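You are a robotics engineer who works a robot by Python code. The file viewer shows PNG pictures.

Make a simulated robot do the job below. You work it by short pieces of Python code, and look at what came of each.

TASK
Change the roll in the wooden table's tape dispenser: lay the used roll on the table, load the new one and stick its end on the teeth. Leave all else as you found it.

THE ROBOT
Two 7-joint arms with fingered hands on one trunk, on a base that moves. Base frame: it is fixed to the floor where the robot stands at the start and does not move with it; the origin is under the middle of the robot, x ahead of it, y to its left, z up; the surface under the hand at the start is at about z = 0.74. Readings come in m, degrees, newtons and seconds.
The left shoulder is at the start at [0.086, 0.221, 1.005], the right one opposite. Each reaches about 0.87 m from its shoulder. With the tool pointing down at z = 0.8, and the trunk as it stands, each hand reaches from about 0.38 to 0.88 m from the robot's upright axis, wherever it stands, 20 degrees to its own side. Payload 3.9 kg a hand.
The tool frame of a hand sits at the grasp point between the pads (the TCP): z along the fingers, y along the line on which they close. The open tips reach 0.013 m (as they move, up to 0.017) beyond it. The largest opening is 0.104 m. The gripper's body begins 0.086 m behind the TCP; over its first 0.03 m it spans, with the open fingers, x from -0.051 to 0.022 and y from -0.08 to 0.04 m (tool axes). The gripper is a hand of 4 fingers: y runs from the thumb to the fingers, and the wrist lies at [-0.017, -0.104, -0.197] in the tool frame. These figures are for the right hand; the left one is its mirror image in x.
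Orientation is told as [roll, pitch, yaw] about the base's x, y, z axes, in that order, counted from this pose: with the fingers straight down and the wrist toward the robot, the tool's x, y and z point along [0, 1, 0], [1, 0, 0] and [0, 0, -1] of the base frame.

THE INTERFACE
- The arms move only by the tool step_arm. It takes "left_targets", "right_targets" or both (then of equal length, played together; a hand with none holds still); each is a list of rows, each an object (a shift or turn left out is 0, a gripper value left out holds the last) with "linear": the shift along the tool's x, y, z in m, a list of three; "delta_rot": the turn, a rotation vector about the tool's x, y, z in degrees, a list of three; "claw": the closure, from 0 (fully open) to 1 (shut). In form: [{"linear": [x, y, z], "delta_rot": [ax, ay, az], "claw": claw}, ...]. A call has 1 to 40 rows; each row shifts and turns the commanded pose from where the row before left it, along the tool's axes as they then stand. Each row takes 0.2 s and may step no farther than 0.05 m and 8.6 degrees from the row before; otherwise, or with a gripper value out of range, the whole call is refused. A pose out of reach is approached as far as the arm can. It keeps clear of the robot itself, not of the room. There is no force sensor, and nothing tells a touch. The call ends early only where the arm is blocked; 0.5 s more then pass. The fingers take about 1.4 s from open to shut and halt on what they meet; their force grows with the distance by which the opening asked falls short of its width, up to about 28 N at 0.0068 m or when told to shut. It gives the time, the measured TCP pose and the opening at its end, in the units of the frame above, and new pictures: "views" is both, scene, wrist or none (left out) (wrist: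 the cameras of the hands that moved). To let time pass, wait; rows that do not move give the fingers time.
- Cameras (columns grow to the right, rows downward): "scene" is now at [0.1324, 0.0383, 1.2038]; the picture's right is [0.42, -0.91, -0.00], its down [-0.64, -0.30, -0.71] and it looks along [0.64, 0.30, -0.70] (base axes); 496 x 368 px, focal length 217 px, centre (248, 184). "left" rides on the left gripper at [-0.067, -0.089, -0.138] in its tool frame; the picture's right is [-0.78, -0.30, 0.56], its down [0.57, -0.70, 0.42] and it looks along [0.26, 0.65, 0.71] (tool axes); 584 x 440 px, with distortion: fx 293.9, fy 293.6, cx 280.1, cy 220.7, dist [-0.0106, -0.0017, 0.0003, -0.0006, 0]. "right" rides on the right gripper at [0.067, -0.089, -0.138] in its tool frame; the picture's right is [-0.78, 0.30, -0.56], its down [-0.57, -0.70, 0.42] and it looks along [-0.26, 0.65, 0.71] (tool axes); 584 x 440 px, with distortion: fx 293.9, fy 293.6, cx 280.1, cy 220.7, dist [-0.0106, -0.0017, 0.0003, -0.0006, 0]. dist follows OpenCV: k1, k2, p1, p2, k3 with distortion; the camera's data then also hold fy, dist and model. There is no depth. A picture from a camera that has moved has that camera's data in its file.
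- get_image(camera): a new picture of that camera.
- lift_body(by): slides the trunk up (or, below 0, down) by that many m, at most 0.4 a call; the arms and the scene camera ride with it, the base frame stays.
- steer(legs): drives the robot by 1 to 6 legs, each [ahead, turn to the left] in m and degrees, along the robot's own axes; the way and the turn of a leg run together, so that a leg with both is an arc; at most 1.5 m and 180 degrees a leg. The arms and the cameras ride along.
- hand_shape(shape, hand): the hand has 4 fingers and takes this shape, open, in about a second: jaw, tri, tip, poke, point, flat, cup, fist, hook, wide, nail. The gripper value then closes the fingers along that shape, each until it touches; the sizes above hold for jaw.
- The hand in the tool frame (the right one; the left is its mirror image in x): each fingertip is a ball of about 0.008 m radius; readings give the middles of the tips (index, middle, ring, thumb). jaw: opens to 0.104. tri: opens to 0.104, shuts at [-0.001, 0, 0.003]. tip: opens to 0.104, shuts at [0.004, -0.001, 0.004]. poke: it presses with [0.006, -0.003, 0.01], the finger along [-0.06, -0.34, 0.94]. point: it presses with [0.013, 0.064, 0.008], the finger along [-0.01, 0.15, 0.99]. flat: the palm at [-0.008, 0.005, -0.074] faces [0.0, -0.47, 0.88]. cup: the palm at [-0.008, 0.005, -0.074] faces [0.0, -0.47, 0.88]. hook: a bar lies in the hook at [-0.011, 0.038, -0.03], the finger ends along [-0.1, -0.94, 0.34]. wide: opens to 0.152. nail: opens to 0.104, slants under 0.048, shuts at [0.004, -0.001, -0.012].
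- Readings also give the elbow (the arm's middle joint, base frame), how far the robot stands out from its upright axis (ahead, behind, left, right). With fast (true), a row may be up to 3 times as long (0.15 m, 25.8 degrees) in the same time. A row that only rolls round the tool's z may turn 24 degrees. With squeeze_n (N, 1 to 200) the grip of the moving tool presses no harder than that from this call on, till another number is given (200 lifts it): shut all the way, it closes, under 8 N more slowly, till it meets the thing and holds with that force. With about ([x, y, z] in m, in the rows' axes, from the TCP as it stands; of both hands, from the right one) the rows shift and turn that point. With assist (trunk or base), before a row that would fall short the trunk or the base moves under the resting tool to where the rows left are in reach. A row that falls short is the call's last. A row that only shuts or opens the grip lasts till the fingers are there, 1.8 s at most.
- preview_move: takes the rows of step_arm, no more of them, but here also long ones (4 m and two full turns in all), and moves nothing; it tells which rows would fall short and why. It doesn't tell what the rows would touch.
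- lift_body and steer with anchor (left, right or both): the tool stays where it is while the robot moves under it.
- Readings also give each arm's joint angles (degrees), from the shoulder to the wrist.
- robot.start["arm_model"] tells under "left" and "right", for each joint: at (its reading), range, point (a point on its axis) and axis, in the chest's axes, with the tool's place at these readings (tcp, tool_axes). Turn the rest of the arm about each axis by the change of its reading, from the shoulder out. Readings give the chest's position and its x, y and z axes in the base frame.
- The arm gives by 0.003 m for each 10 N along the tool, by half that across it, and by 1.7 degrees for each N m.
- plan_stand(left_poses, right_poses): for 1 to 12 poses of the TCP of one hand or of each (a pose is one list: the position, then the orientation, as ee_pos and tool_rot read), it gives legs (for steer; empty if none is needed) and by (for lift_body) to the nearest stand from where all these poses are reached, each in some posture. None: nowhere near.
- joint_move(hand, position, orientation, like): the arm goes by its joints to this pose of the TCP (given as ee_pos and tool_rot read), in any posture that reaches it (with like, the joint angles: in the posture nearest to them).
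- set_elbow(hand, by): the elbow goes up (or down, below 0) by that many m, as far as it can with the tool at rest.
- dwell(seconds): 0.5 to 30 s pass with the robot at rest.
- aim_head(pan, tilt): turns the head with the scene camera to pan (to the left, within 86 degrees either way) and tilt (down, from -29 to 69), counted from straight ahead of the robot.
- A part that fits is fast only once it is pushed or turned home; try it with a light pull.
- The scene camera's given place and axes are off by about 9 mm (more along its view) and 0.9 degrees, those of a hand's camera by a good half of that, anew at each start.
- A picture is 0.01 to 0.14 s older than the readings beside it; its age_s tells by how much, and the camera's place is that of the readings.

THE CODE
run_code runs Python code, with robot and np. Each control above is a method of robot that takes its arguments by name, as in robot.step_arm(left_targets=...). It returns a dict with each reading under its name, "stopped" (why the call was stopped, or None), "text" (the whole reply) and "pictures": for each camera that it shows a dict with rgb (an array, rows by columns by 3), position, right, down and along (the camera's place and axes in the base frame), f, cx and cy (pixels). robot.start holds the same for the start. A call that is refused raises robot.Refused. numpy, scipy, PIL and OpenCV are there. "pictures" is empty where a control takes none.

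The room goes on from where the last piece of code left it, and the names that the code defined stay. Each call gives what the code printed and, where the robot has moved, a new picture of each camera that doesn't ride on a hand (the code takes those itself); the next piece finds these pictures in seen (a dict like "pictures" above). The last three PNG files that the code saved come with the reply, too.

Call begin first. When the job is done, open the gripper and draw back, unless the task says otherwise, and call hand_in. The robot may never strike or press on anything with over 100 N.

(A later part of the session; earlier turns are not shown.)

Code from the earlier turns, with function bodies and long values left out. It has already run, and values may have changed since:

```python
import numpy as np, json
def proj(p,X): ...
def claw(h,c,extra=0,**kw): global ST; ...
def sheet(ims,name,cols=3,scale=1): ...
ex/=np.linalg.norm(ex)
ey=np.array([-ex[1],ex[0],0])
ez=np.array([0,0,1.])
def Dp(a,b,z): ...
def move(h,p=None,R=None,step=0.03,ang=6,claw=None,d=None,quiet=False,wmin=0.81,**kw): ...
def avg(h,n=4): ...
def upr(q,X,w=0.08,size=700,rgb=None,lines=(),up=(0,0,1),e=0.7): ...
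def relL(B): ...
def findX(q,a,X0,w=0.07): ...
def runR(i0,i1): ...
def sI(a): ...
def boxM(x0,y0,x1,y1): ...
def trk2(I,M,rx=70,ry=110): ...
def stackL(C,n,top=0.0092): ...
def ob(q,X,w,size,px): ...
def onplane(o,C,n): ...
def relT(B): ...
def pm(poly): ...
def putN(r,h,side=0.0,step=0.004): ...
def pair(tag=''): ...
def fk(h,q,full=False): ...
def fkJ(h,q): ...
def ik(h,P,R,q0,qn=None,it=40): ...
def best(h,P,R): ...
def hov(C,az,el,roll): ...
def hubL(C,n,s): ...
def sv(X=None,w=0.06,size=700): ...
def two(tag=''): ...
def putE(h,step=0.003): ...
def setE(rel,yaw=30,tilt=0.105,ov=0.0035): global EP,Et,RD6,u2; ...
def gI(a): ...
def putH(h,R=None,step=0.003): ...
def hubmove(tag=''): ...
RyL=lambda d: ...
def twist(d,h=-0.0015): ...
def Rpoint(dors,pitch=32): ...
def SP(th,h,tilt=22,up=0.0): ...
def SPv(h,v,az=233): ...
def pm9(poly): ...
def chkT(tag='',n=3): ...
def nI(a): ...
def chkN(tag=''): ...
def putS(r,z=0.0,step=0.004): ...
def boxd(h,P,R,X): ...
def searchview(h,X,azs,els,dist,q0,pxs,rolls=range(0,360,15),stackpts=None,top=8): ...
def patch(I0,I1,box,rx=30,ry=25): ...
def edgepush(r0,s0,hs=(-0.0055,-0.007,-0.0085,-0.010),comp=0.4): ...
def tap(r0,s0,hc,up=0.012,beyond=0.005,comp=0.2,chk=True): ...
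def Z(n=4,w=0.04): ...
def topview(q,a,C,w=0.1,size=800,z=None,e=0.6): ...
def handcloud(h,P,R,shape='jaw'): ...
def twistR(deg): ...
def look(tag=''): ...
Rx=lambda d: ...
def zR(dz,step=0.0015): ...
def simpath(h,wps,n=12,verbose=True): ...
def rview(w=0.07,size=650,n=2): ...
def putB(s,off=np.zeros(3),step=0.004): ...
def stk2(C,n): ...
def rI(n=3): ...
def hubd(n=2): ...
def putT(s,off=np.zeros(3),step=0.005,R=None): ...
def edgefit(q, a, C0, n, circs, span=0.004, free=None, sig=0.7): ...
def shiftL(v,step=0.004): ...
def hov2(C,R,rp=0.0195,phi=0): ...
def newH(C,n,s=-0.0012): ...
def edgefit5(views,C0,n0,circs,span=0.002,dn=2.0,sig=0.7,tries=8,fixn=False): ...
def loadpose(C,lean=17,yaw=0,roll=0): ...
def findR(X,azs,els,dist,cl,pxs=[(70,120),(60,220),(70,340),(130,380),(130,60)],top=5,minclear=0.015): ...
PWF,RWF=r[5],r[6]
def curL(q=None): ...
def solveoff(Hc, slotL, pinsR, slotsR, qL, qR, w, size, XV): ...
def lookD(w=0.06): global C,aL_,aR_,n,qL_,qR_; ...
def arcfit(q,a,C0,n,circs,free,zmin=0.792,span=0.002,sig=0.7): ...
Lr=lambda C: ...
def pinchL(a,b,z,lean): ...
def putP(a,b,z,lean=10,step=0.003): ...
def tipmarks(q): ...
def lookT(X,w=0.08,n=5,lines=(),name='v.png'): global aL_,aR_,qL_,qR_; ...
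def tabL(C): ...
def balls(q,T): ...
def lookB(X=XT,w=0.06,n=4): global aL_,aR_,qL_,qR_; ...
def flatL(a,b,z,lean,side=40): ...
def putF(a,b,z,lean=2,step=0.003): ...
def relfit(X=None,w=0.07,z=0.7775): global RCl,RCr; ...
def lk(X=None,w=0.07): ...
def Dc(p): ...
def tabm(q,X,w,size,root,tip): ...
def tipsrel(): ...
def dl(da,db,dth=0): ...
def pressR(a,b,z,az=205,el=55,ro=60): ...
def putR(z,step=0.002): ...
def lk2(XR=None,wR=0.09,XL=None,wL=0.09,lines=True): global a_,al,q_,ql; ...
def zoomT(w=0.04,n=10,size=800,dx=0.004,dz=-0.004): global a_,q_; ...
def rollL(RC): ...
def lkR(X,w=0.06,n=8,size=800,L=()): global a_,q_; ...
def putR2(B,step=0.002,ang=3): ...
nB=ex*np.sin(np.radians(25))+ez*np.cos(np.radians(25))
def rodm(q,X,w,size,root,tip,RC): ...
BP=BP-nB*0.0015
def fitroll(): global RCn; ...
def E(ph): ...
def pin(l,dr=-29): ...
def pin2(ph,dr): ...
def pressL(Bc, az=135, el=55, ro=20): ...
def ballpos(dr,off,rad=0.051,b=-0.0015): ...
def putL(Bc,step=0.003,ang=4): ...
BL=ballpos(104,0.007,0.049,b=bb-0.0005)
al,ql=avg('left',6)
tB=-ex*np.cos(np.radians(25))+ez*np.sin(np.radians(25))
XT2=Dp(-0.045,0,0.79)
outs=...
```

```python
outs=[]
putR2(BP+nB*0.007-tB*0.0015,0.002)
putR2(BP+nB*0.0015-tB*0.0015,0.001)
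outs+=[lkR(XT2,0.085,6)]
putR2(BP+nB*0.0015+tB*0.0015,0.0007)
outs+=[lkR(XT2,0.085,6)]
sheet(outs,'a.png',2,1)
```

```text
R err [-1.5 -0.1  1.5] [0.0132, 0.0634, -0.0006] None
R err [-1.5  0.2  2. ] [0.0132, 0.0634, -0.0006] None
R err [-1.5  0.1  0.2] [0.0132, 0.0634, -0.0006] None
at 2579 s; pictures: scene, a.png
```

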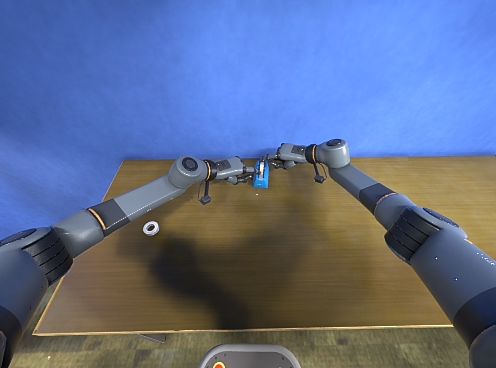

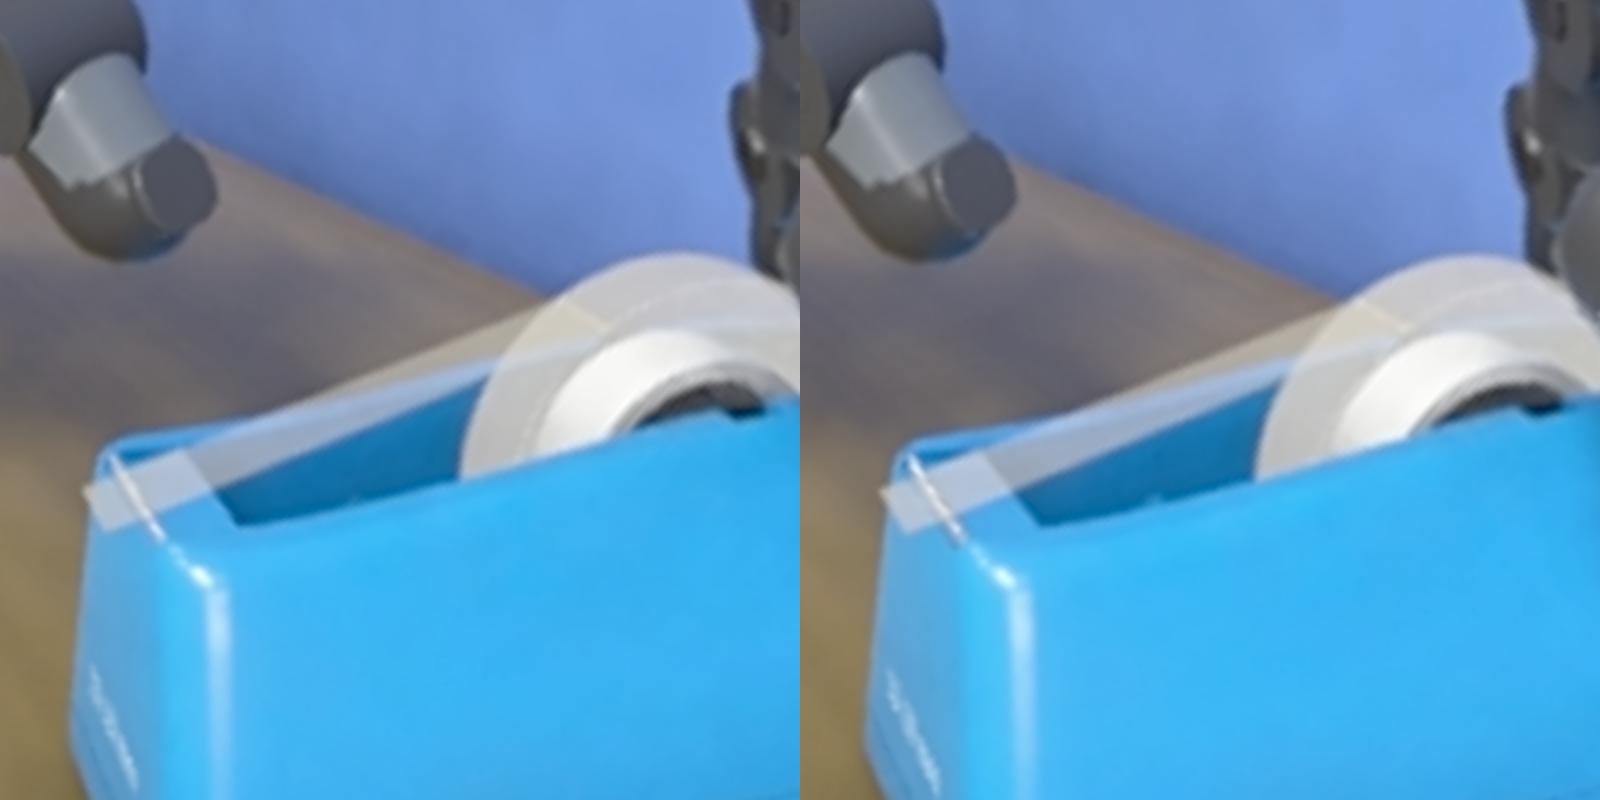

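```python
outs=[]
putR2(BP+nB*0.007+tB*0.0015,0.0015)
putR2(BP+nB*0.0022+tB*0.0015,0.001)
outs+=[lkR(XT2,0.085,6)]
putR2(BP+nB*0.0022-tB*0.0015,0.0007)
outs+=[lkR(XT2,0.085,6)]
sheet(outs,'a.png',2,1)
```

```text
R err [-1.9 -0.5  1.4] [0.0132, 0.0634, -0.0006] None
R err [-0.4 -0.4  1.5] [0.0132, 0.0634, -0.0006] None
R err [-1.5 -1.6  0.8] [0.0125, 0.0614, 0.0] None
at 2583 s; pictures: scene, a.png
```

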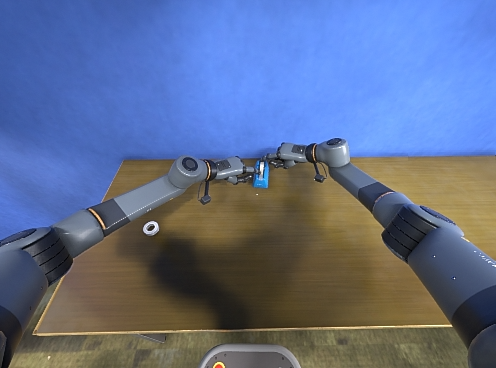

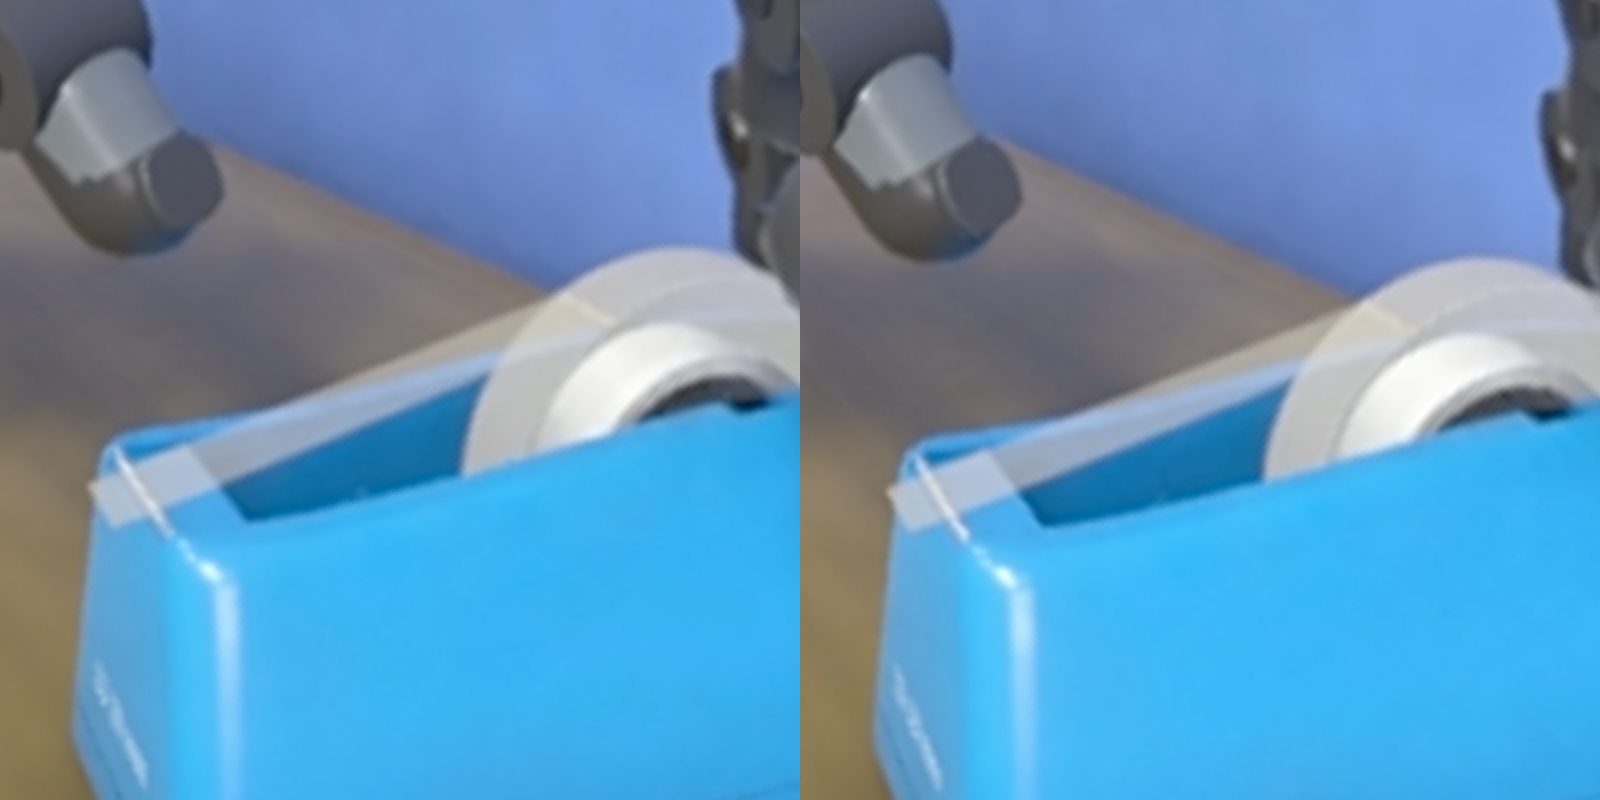

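```python
putR2(BP+nB*0.0022-tB*0.0003,0.001)
putR2(BP+nB*0.006,0.001);putR2(BP+nB*0.012,0.002)
a_,q_=avg('right',8);fitroll()
putR2(BP+nB*0.03-ey*0.03,0.006)
move('left',d=[0,0.05,0.03],step=0.01,quiet=True)
outs=[lkR(Dp(-0.03,0,0.78),0.14,8,900)]
al,ql=avg('left',8)
outs+=[upr(ql,Dp(-0.03,0,0.78),0.14,900,al,(),e=0.7)]
sheet(outs,'a.png',2,1)
```

```text
R err [-0.8 -0.9  1.8] [0.0124, 0.0628, 0.0006] None
R err [-0.6 -1.9  0.7] [0.0124, 0.0628, 0.0006] None
R err [-0.8 -1.5  1.6] [0.0124, 0.0628, 0.0006] None
roll [-10.3   1.3 775.6] 7.4
R err [-0.4 -0.7  1.1] [0.0124, 0.0628, 0.0006] None
at 2589 s; pictures: scene, a.png
```

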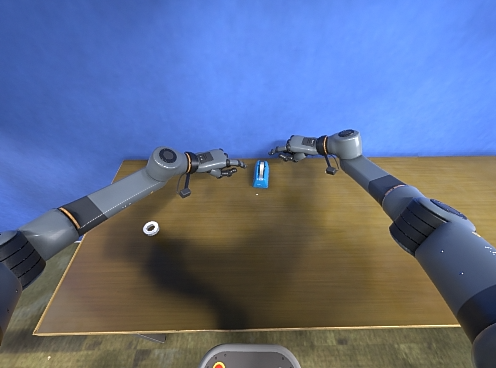

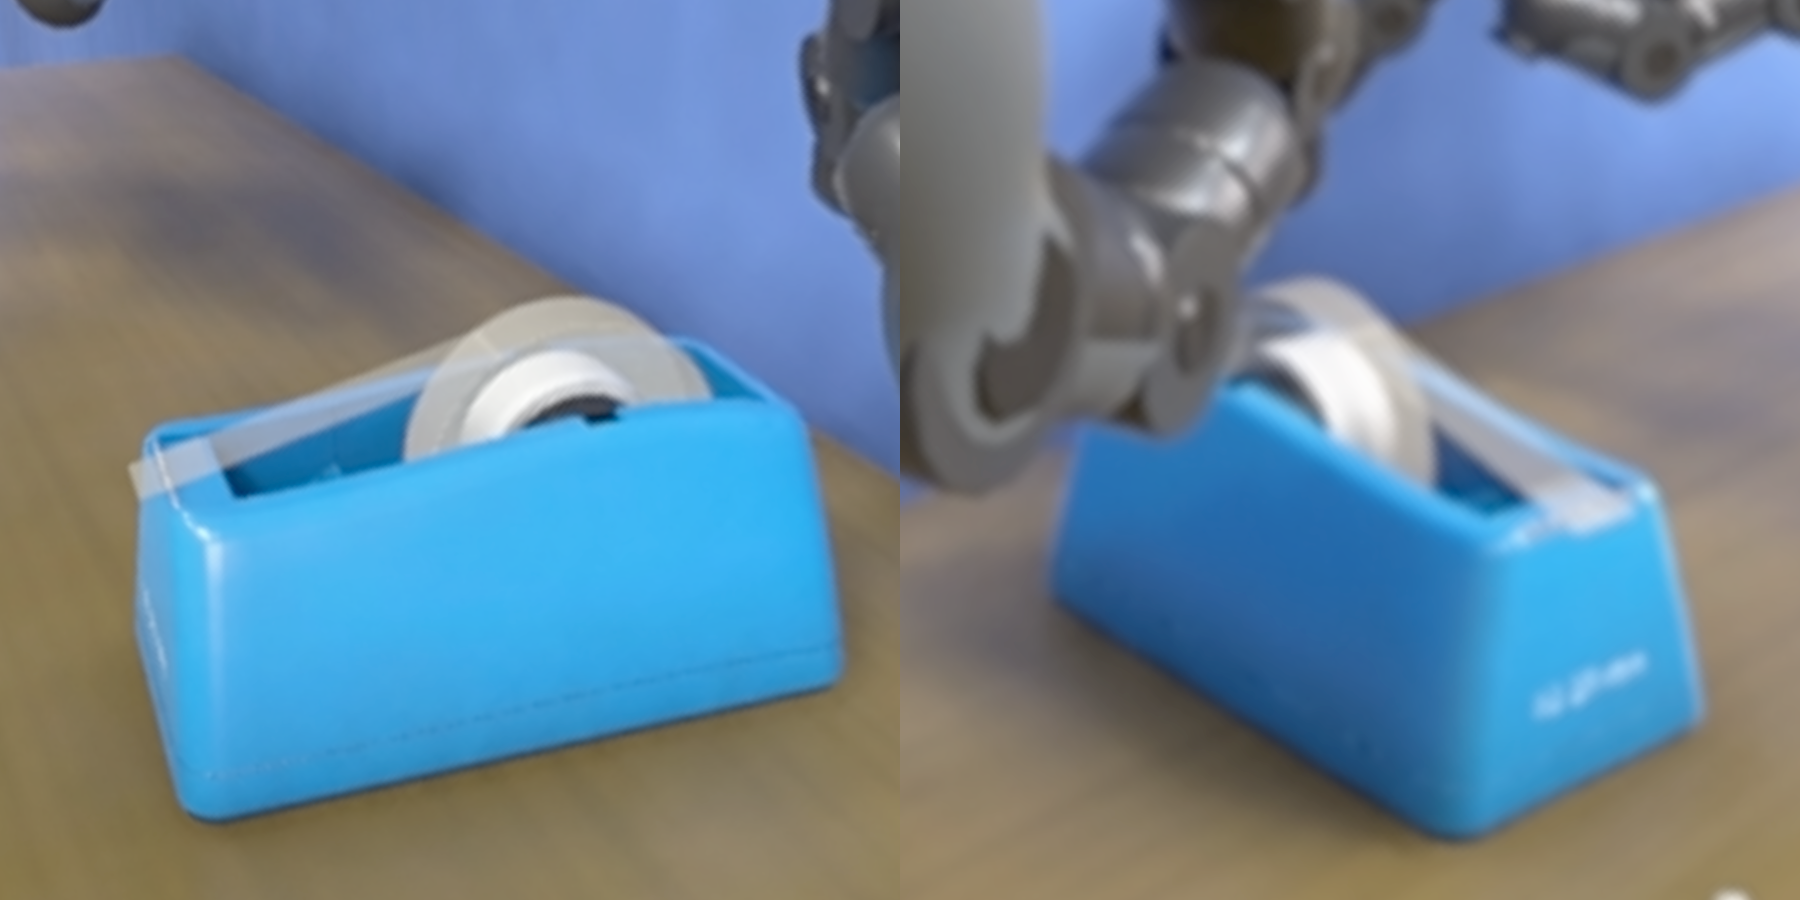

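```python
move('left',d=[-0.02,0.06,0.03],step=0.015,quiet=True)
move('right',d=[0,-0.04,0.01],step=0.012,quiet=True)
ST=robot.hand_shape(shape='fist',hand='right')
Pf=np.array(PWF)+[-0.01,-0.0,0.015]
simpath('right',[(Pf+[0,-0.03,0.02],RWF),(Pf,RWF)])
move('right',Pf+[0,-0.03,0.02],RWF,step=0.012,ang=6)
move('right',Pf,RWF,step=0.01)
da=-0.012
o1=lkR(Dp(-0.035,0,0.785),0.11,10,950)
w=q_['position']-Dp(-0.035,0,0.785);print(np.degrees(np.arctan2(w[1],w[0]))%360,np.degrees(np.arcsin(w[2]/np.linalg.norm(w))),np.linalg.norm(w))
sheet([o1],'a.png',1,1)
```

```text
[ 0.792 -0.168  0.857] [  5. -41. -25.] q [ 34.  42. -62.  96. -30. -76. 104.] e 0.000 jump 17 wrist 0.932 elbow 0.969 low 0.769
[ 0.792 -0.138  0.837] [  5. -41. -25.] q [ 35.  36. -65.  91. -32. -77. 106.] e 0.000 jump 0 wrist 0.916 elbow 0.957 low 0.777
right pos [ 0.7897 -0.1674  0.8572] rpy [  5.2 -40.9 -25.4] gap 0.0001 err mm [-2.3  0.5  0.5] deg 0.12 q [34.6, 42.0, -63.2, 96.1, -30.0, -76.2, 104.7] elbow [0.3749, -0.3788, 0.97] chest z 1.1486 
right pos [ 0.7918 -0.1376  0.8383] rpy [  5.2 -41.  -25.2] gap 0.0001 err mm [-0.2  0.3  1.6] deg 0.13 q [36.2, 36.7, -66.0, 91.0, -31.5, -77.5, 106.3] elbow [0.388, -0.3561, 0.9639] chest z 1.1475 
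176.72917916918297 35.48288402933977 0.17931080565236376
at 2598 s; pictures: scene, a.png
```

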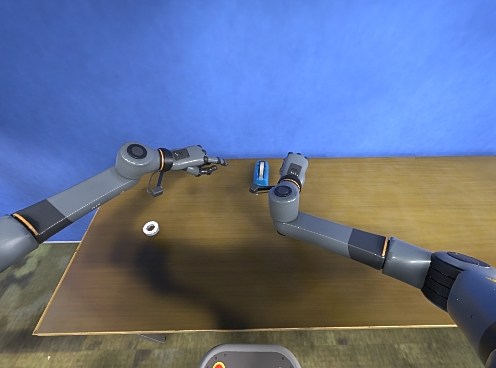

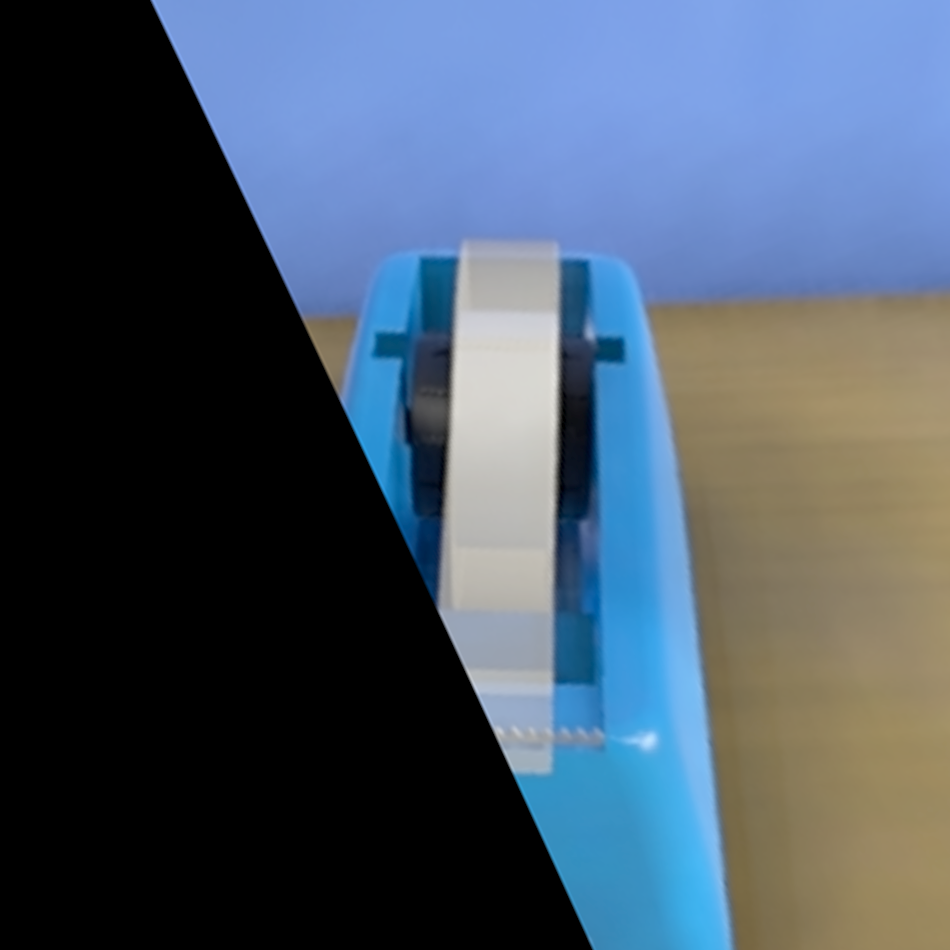

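```python
move('right',d=[0,-0.04,0.05],step=0.015,quiet=True)
move('right',d=[-0.08,-0.10,0.05],step=0.02)
move('left',d=[-0.03,0.03,0.07],step=0.02,quiet=True)
move('left',d=[-0.05,0.05,0.03],step=0.02)
ST=robot.hand_shape(shape='jaw',hand='left');ST=robot.hand_shape(shape='jaw',hand='right')
claw('left',0.0,1,squeeze_n=200);claw('right',0.0,1,squeeze_n=200)
ST=robot.dwell(seconds=5)
s=np.mean([robot.get_image(camera='scene')['pictures']['scene']['rgb'].astype(float) for _ in range(4)],0).astype(np.uint8)
s0=robot.start['pictures']['scene']['rgb']
sheet([s0,s],'a.png',2,1.9)
```

```text
right pos [ 0.7095 -0.277   0.9368] rpy [  5.1 -41.  -25.2] gap 0.0001 err mm [-2.5  0.9  0.1] deg 0.15 q [20.7, 71.7, -51.4, 125.3, -23.0, -74.7, 105.4] elbow [0.29, -0.4864, 1.0535] chest z 1.1485 
left pos [0.68   0.2172 0.9518] rpy [ 12.3 -23.8 -66.5] gap 0.0962 err mm [ 1.9 -0.2  3.3] deg 0.75 q [18.8, 83.8, -32.3, 103.9, -40.4, 34.0, 97.6] elbow [0.2703, 0.5044, 1.1161] chest z 1.1485 
left gap 0.0949 tips [[-0.0118, 0.0542, 0.0047], [0.0111, 0.0584, 0.0037], [0.0348, 0.0588, -0.0001], [0.0, -0.0598, 0.0012]] None
right gap 0.095 tips [[0.0116, 0.057, 0.0033], [-0.0107, 0.0596, 0.0044], [-0.035, 0.0602, -0.0005], [-0.0004, -0.0602, 0.0011]] None
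at 2613 s; pictures: scene, a.png
```

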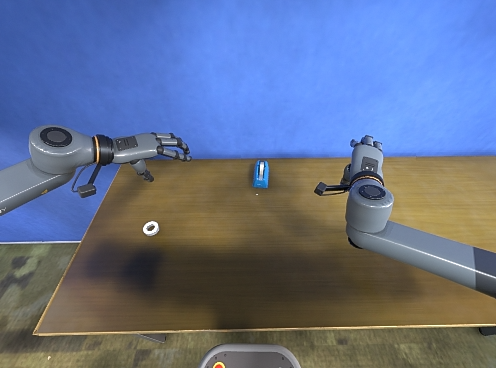

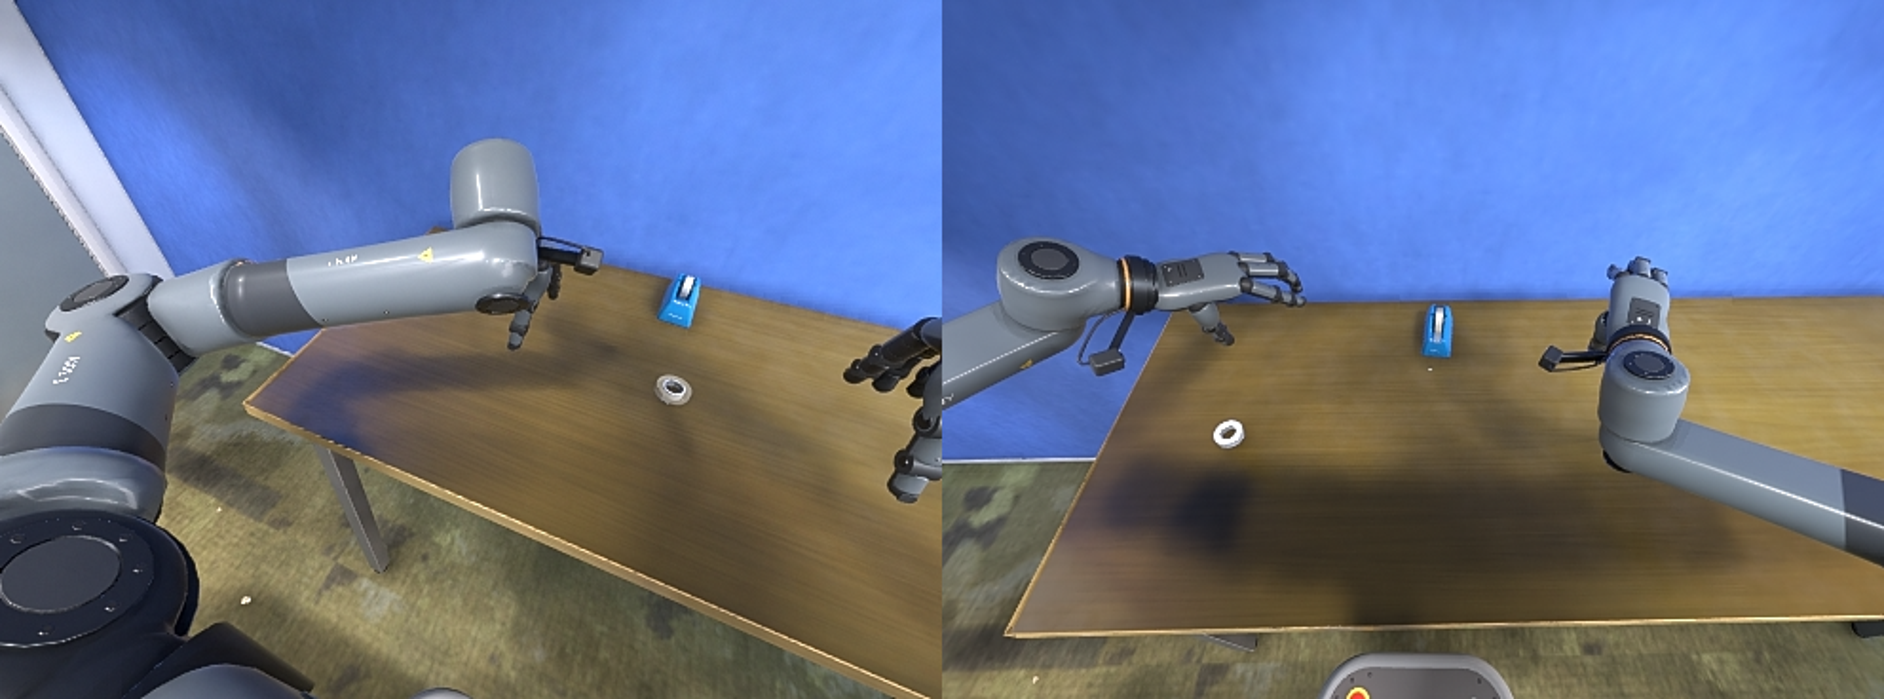

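```python
outs=[]
sp=np.array([0.752,-0.025,0.743])
for k,p in robot.start['pictures'].items():
    uv=proj(p,sp[None])[0];print(k,uv)
    if 0<uv[0]<p['rgb'].shape[1] and 0<uv[1]<p['rgb'].shape[0]: outs.append(upr(p,sp+[0.02,0,0],0.2,600,None,(),e=1))
ps=robot.get_image(camera='scene')['pictures']['scene']
outs.append(upr(ps,Dp(-0.04,0,0.77),0.2,600,s,(),e=0.9))
outs.append(upr(ps,np.array([0.611,0.311,0.748]),0.12,600,s,(),e=0.9))
for h in ('left','right'):
    a1,q1=avg(h,6);outs.append(upr(q1,Dp(-0.04,0,0.775),0.16,600,a1,(),e=0.8))
sheet(outs,'a.png',3,1)
```

```text
scene [346.5388 169.3281]
right [191.1144 109.3778]
left [408.2399  91.1194]
at 2617 s; pictures: a.png
```

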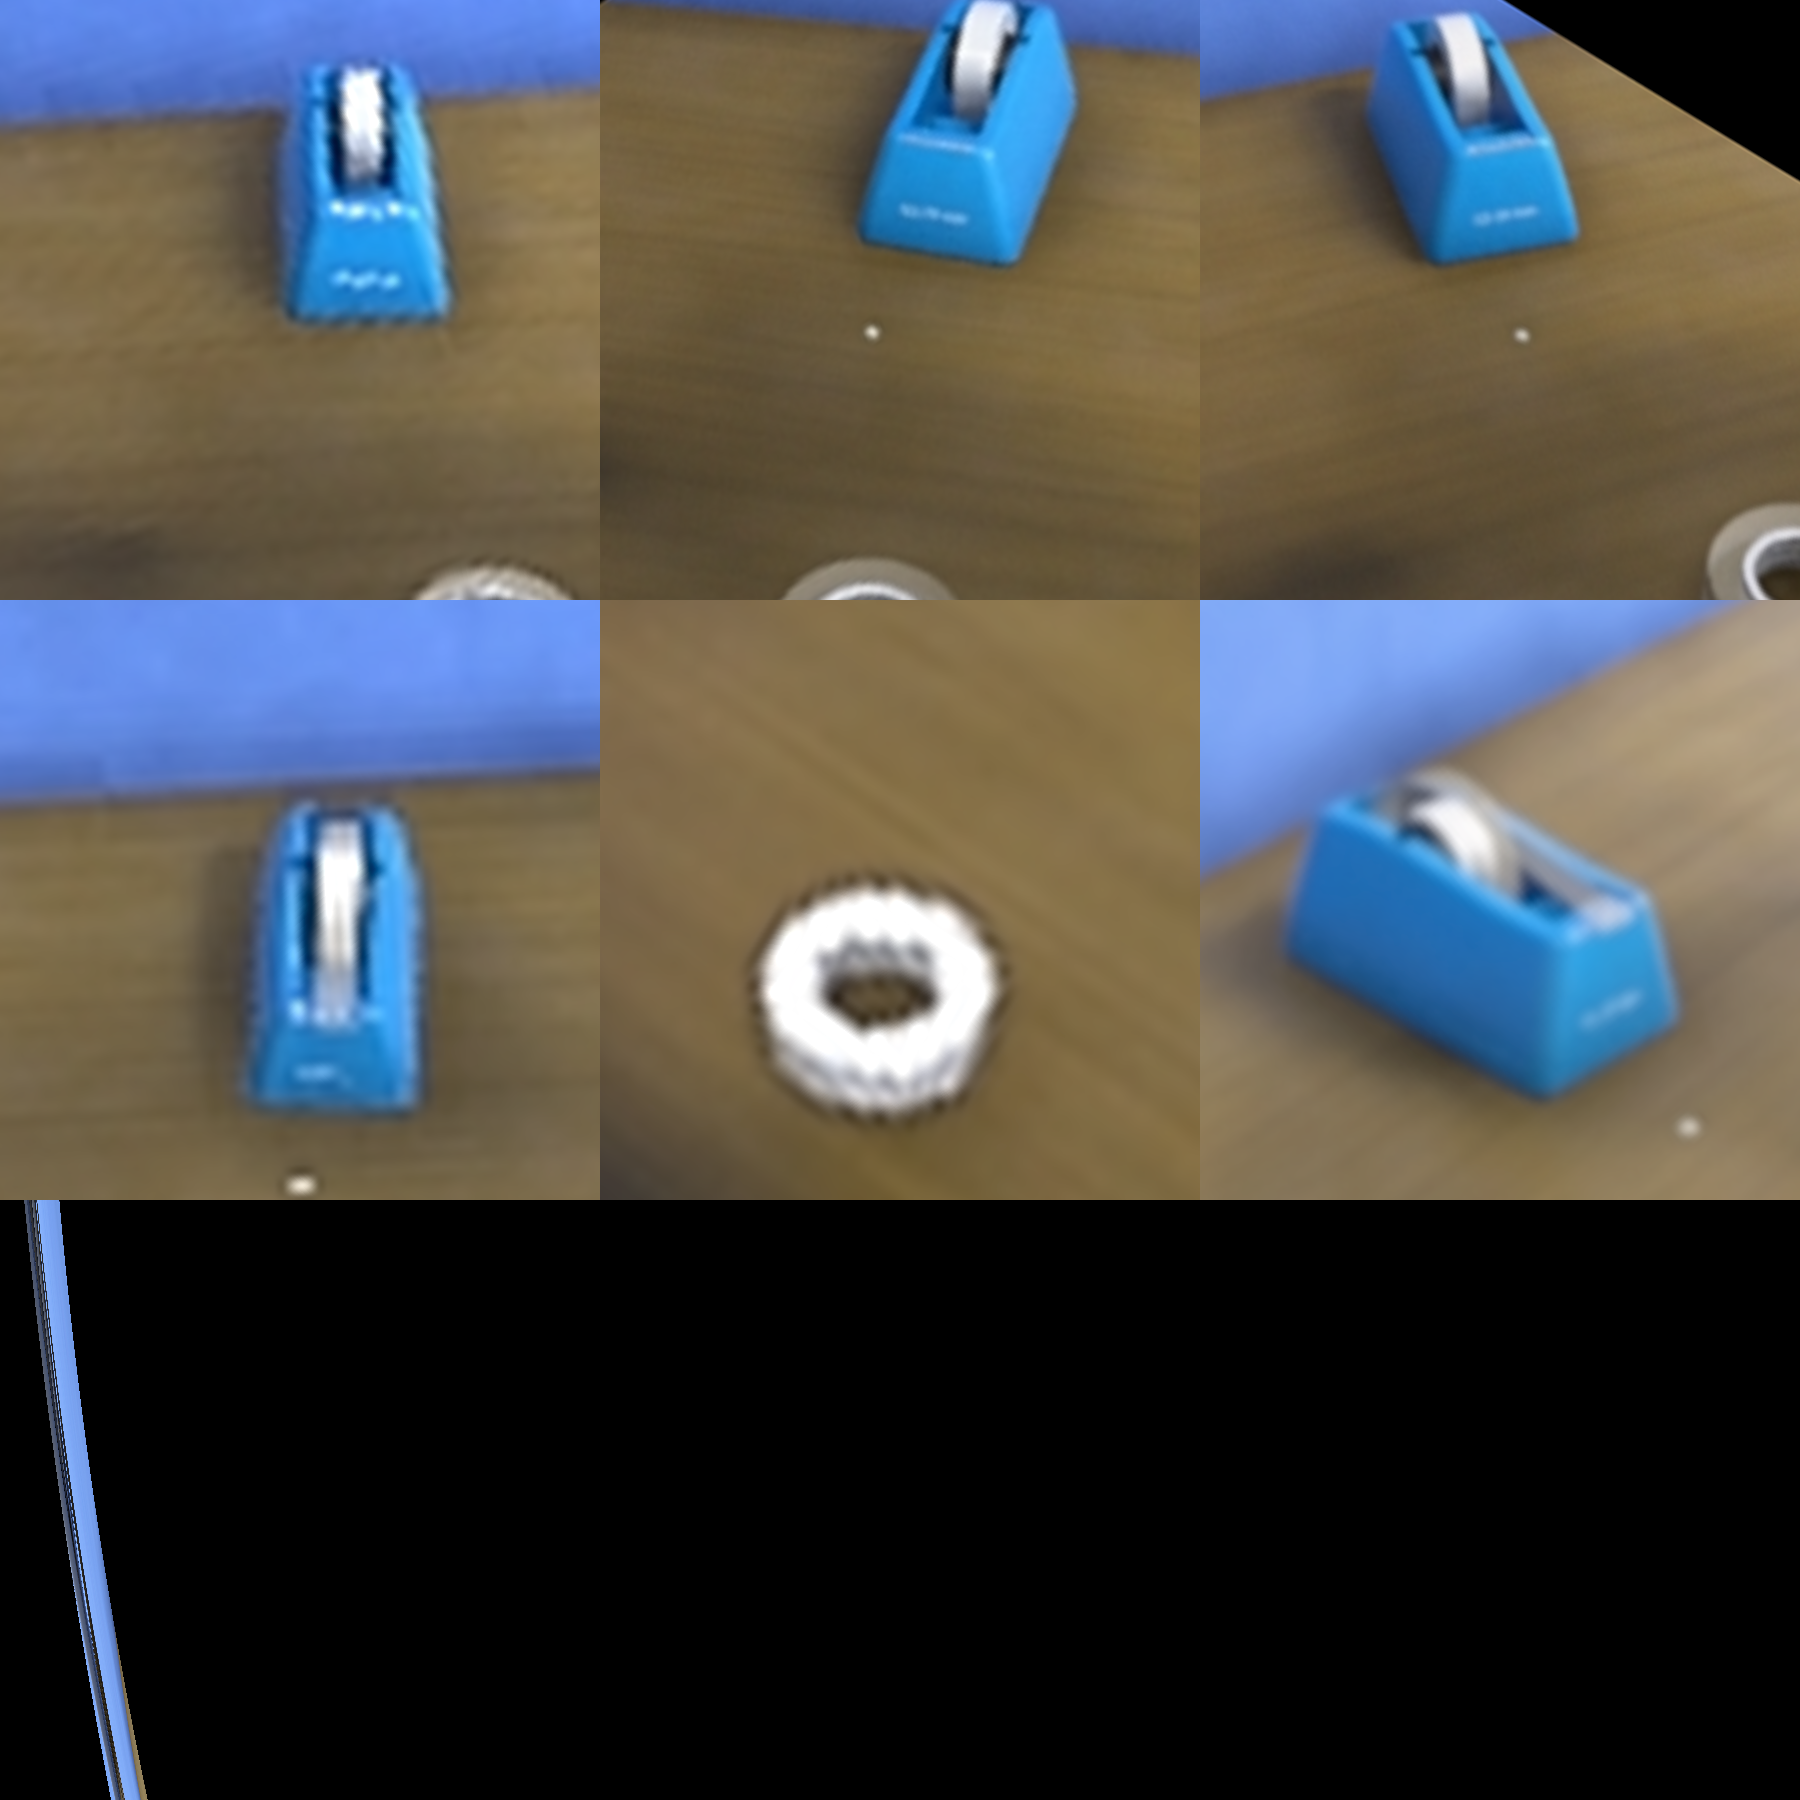

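Request:
hand_in()

```text
Handed in.
```

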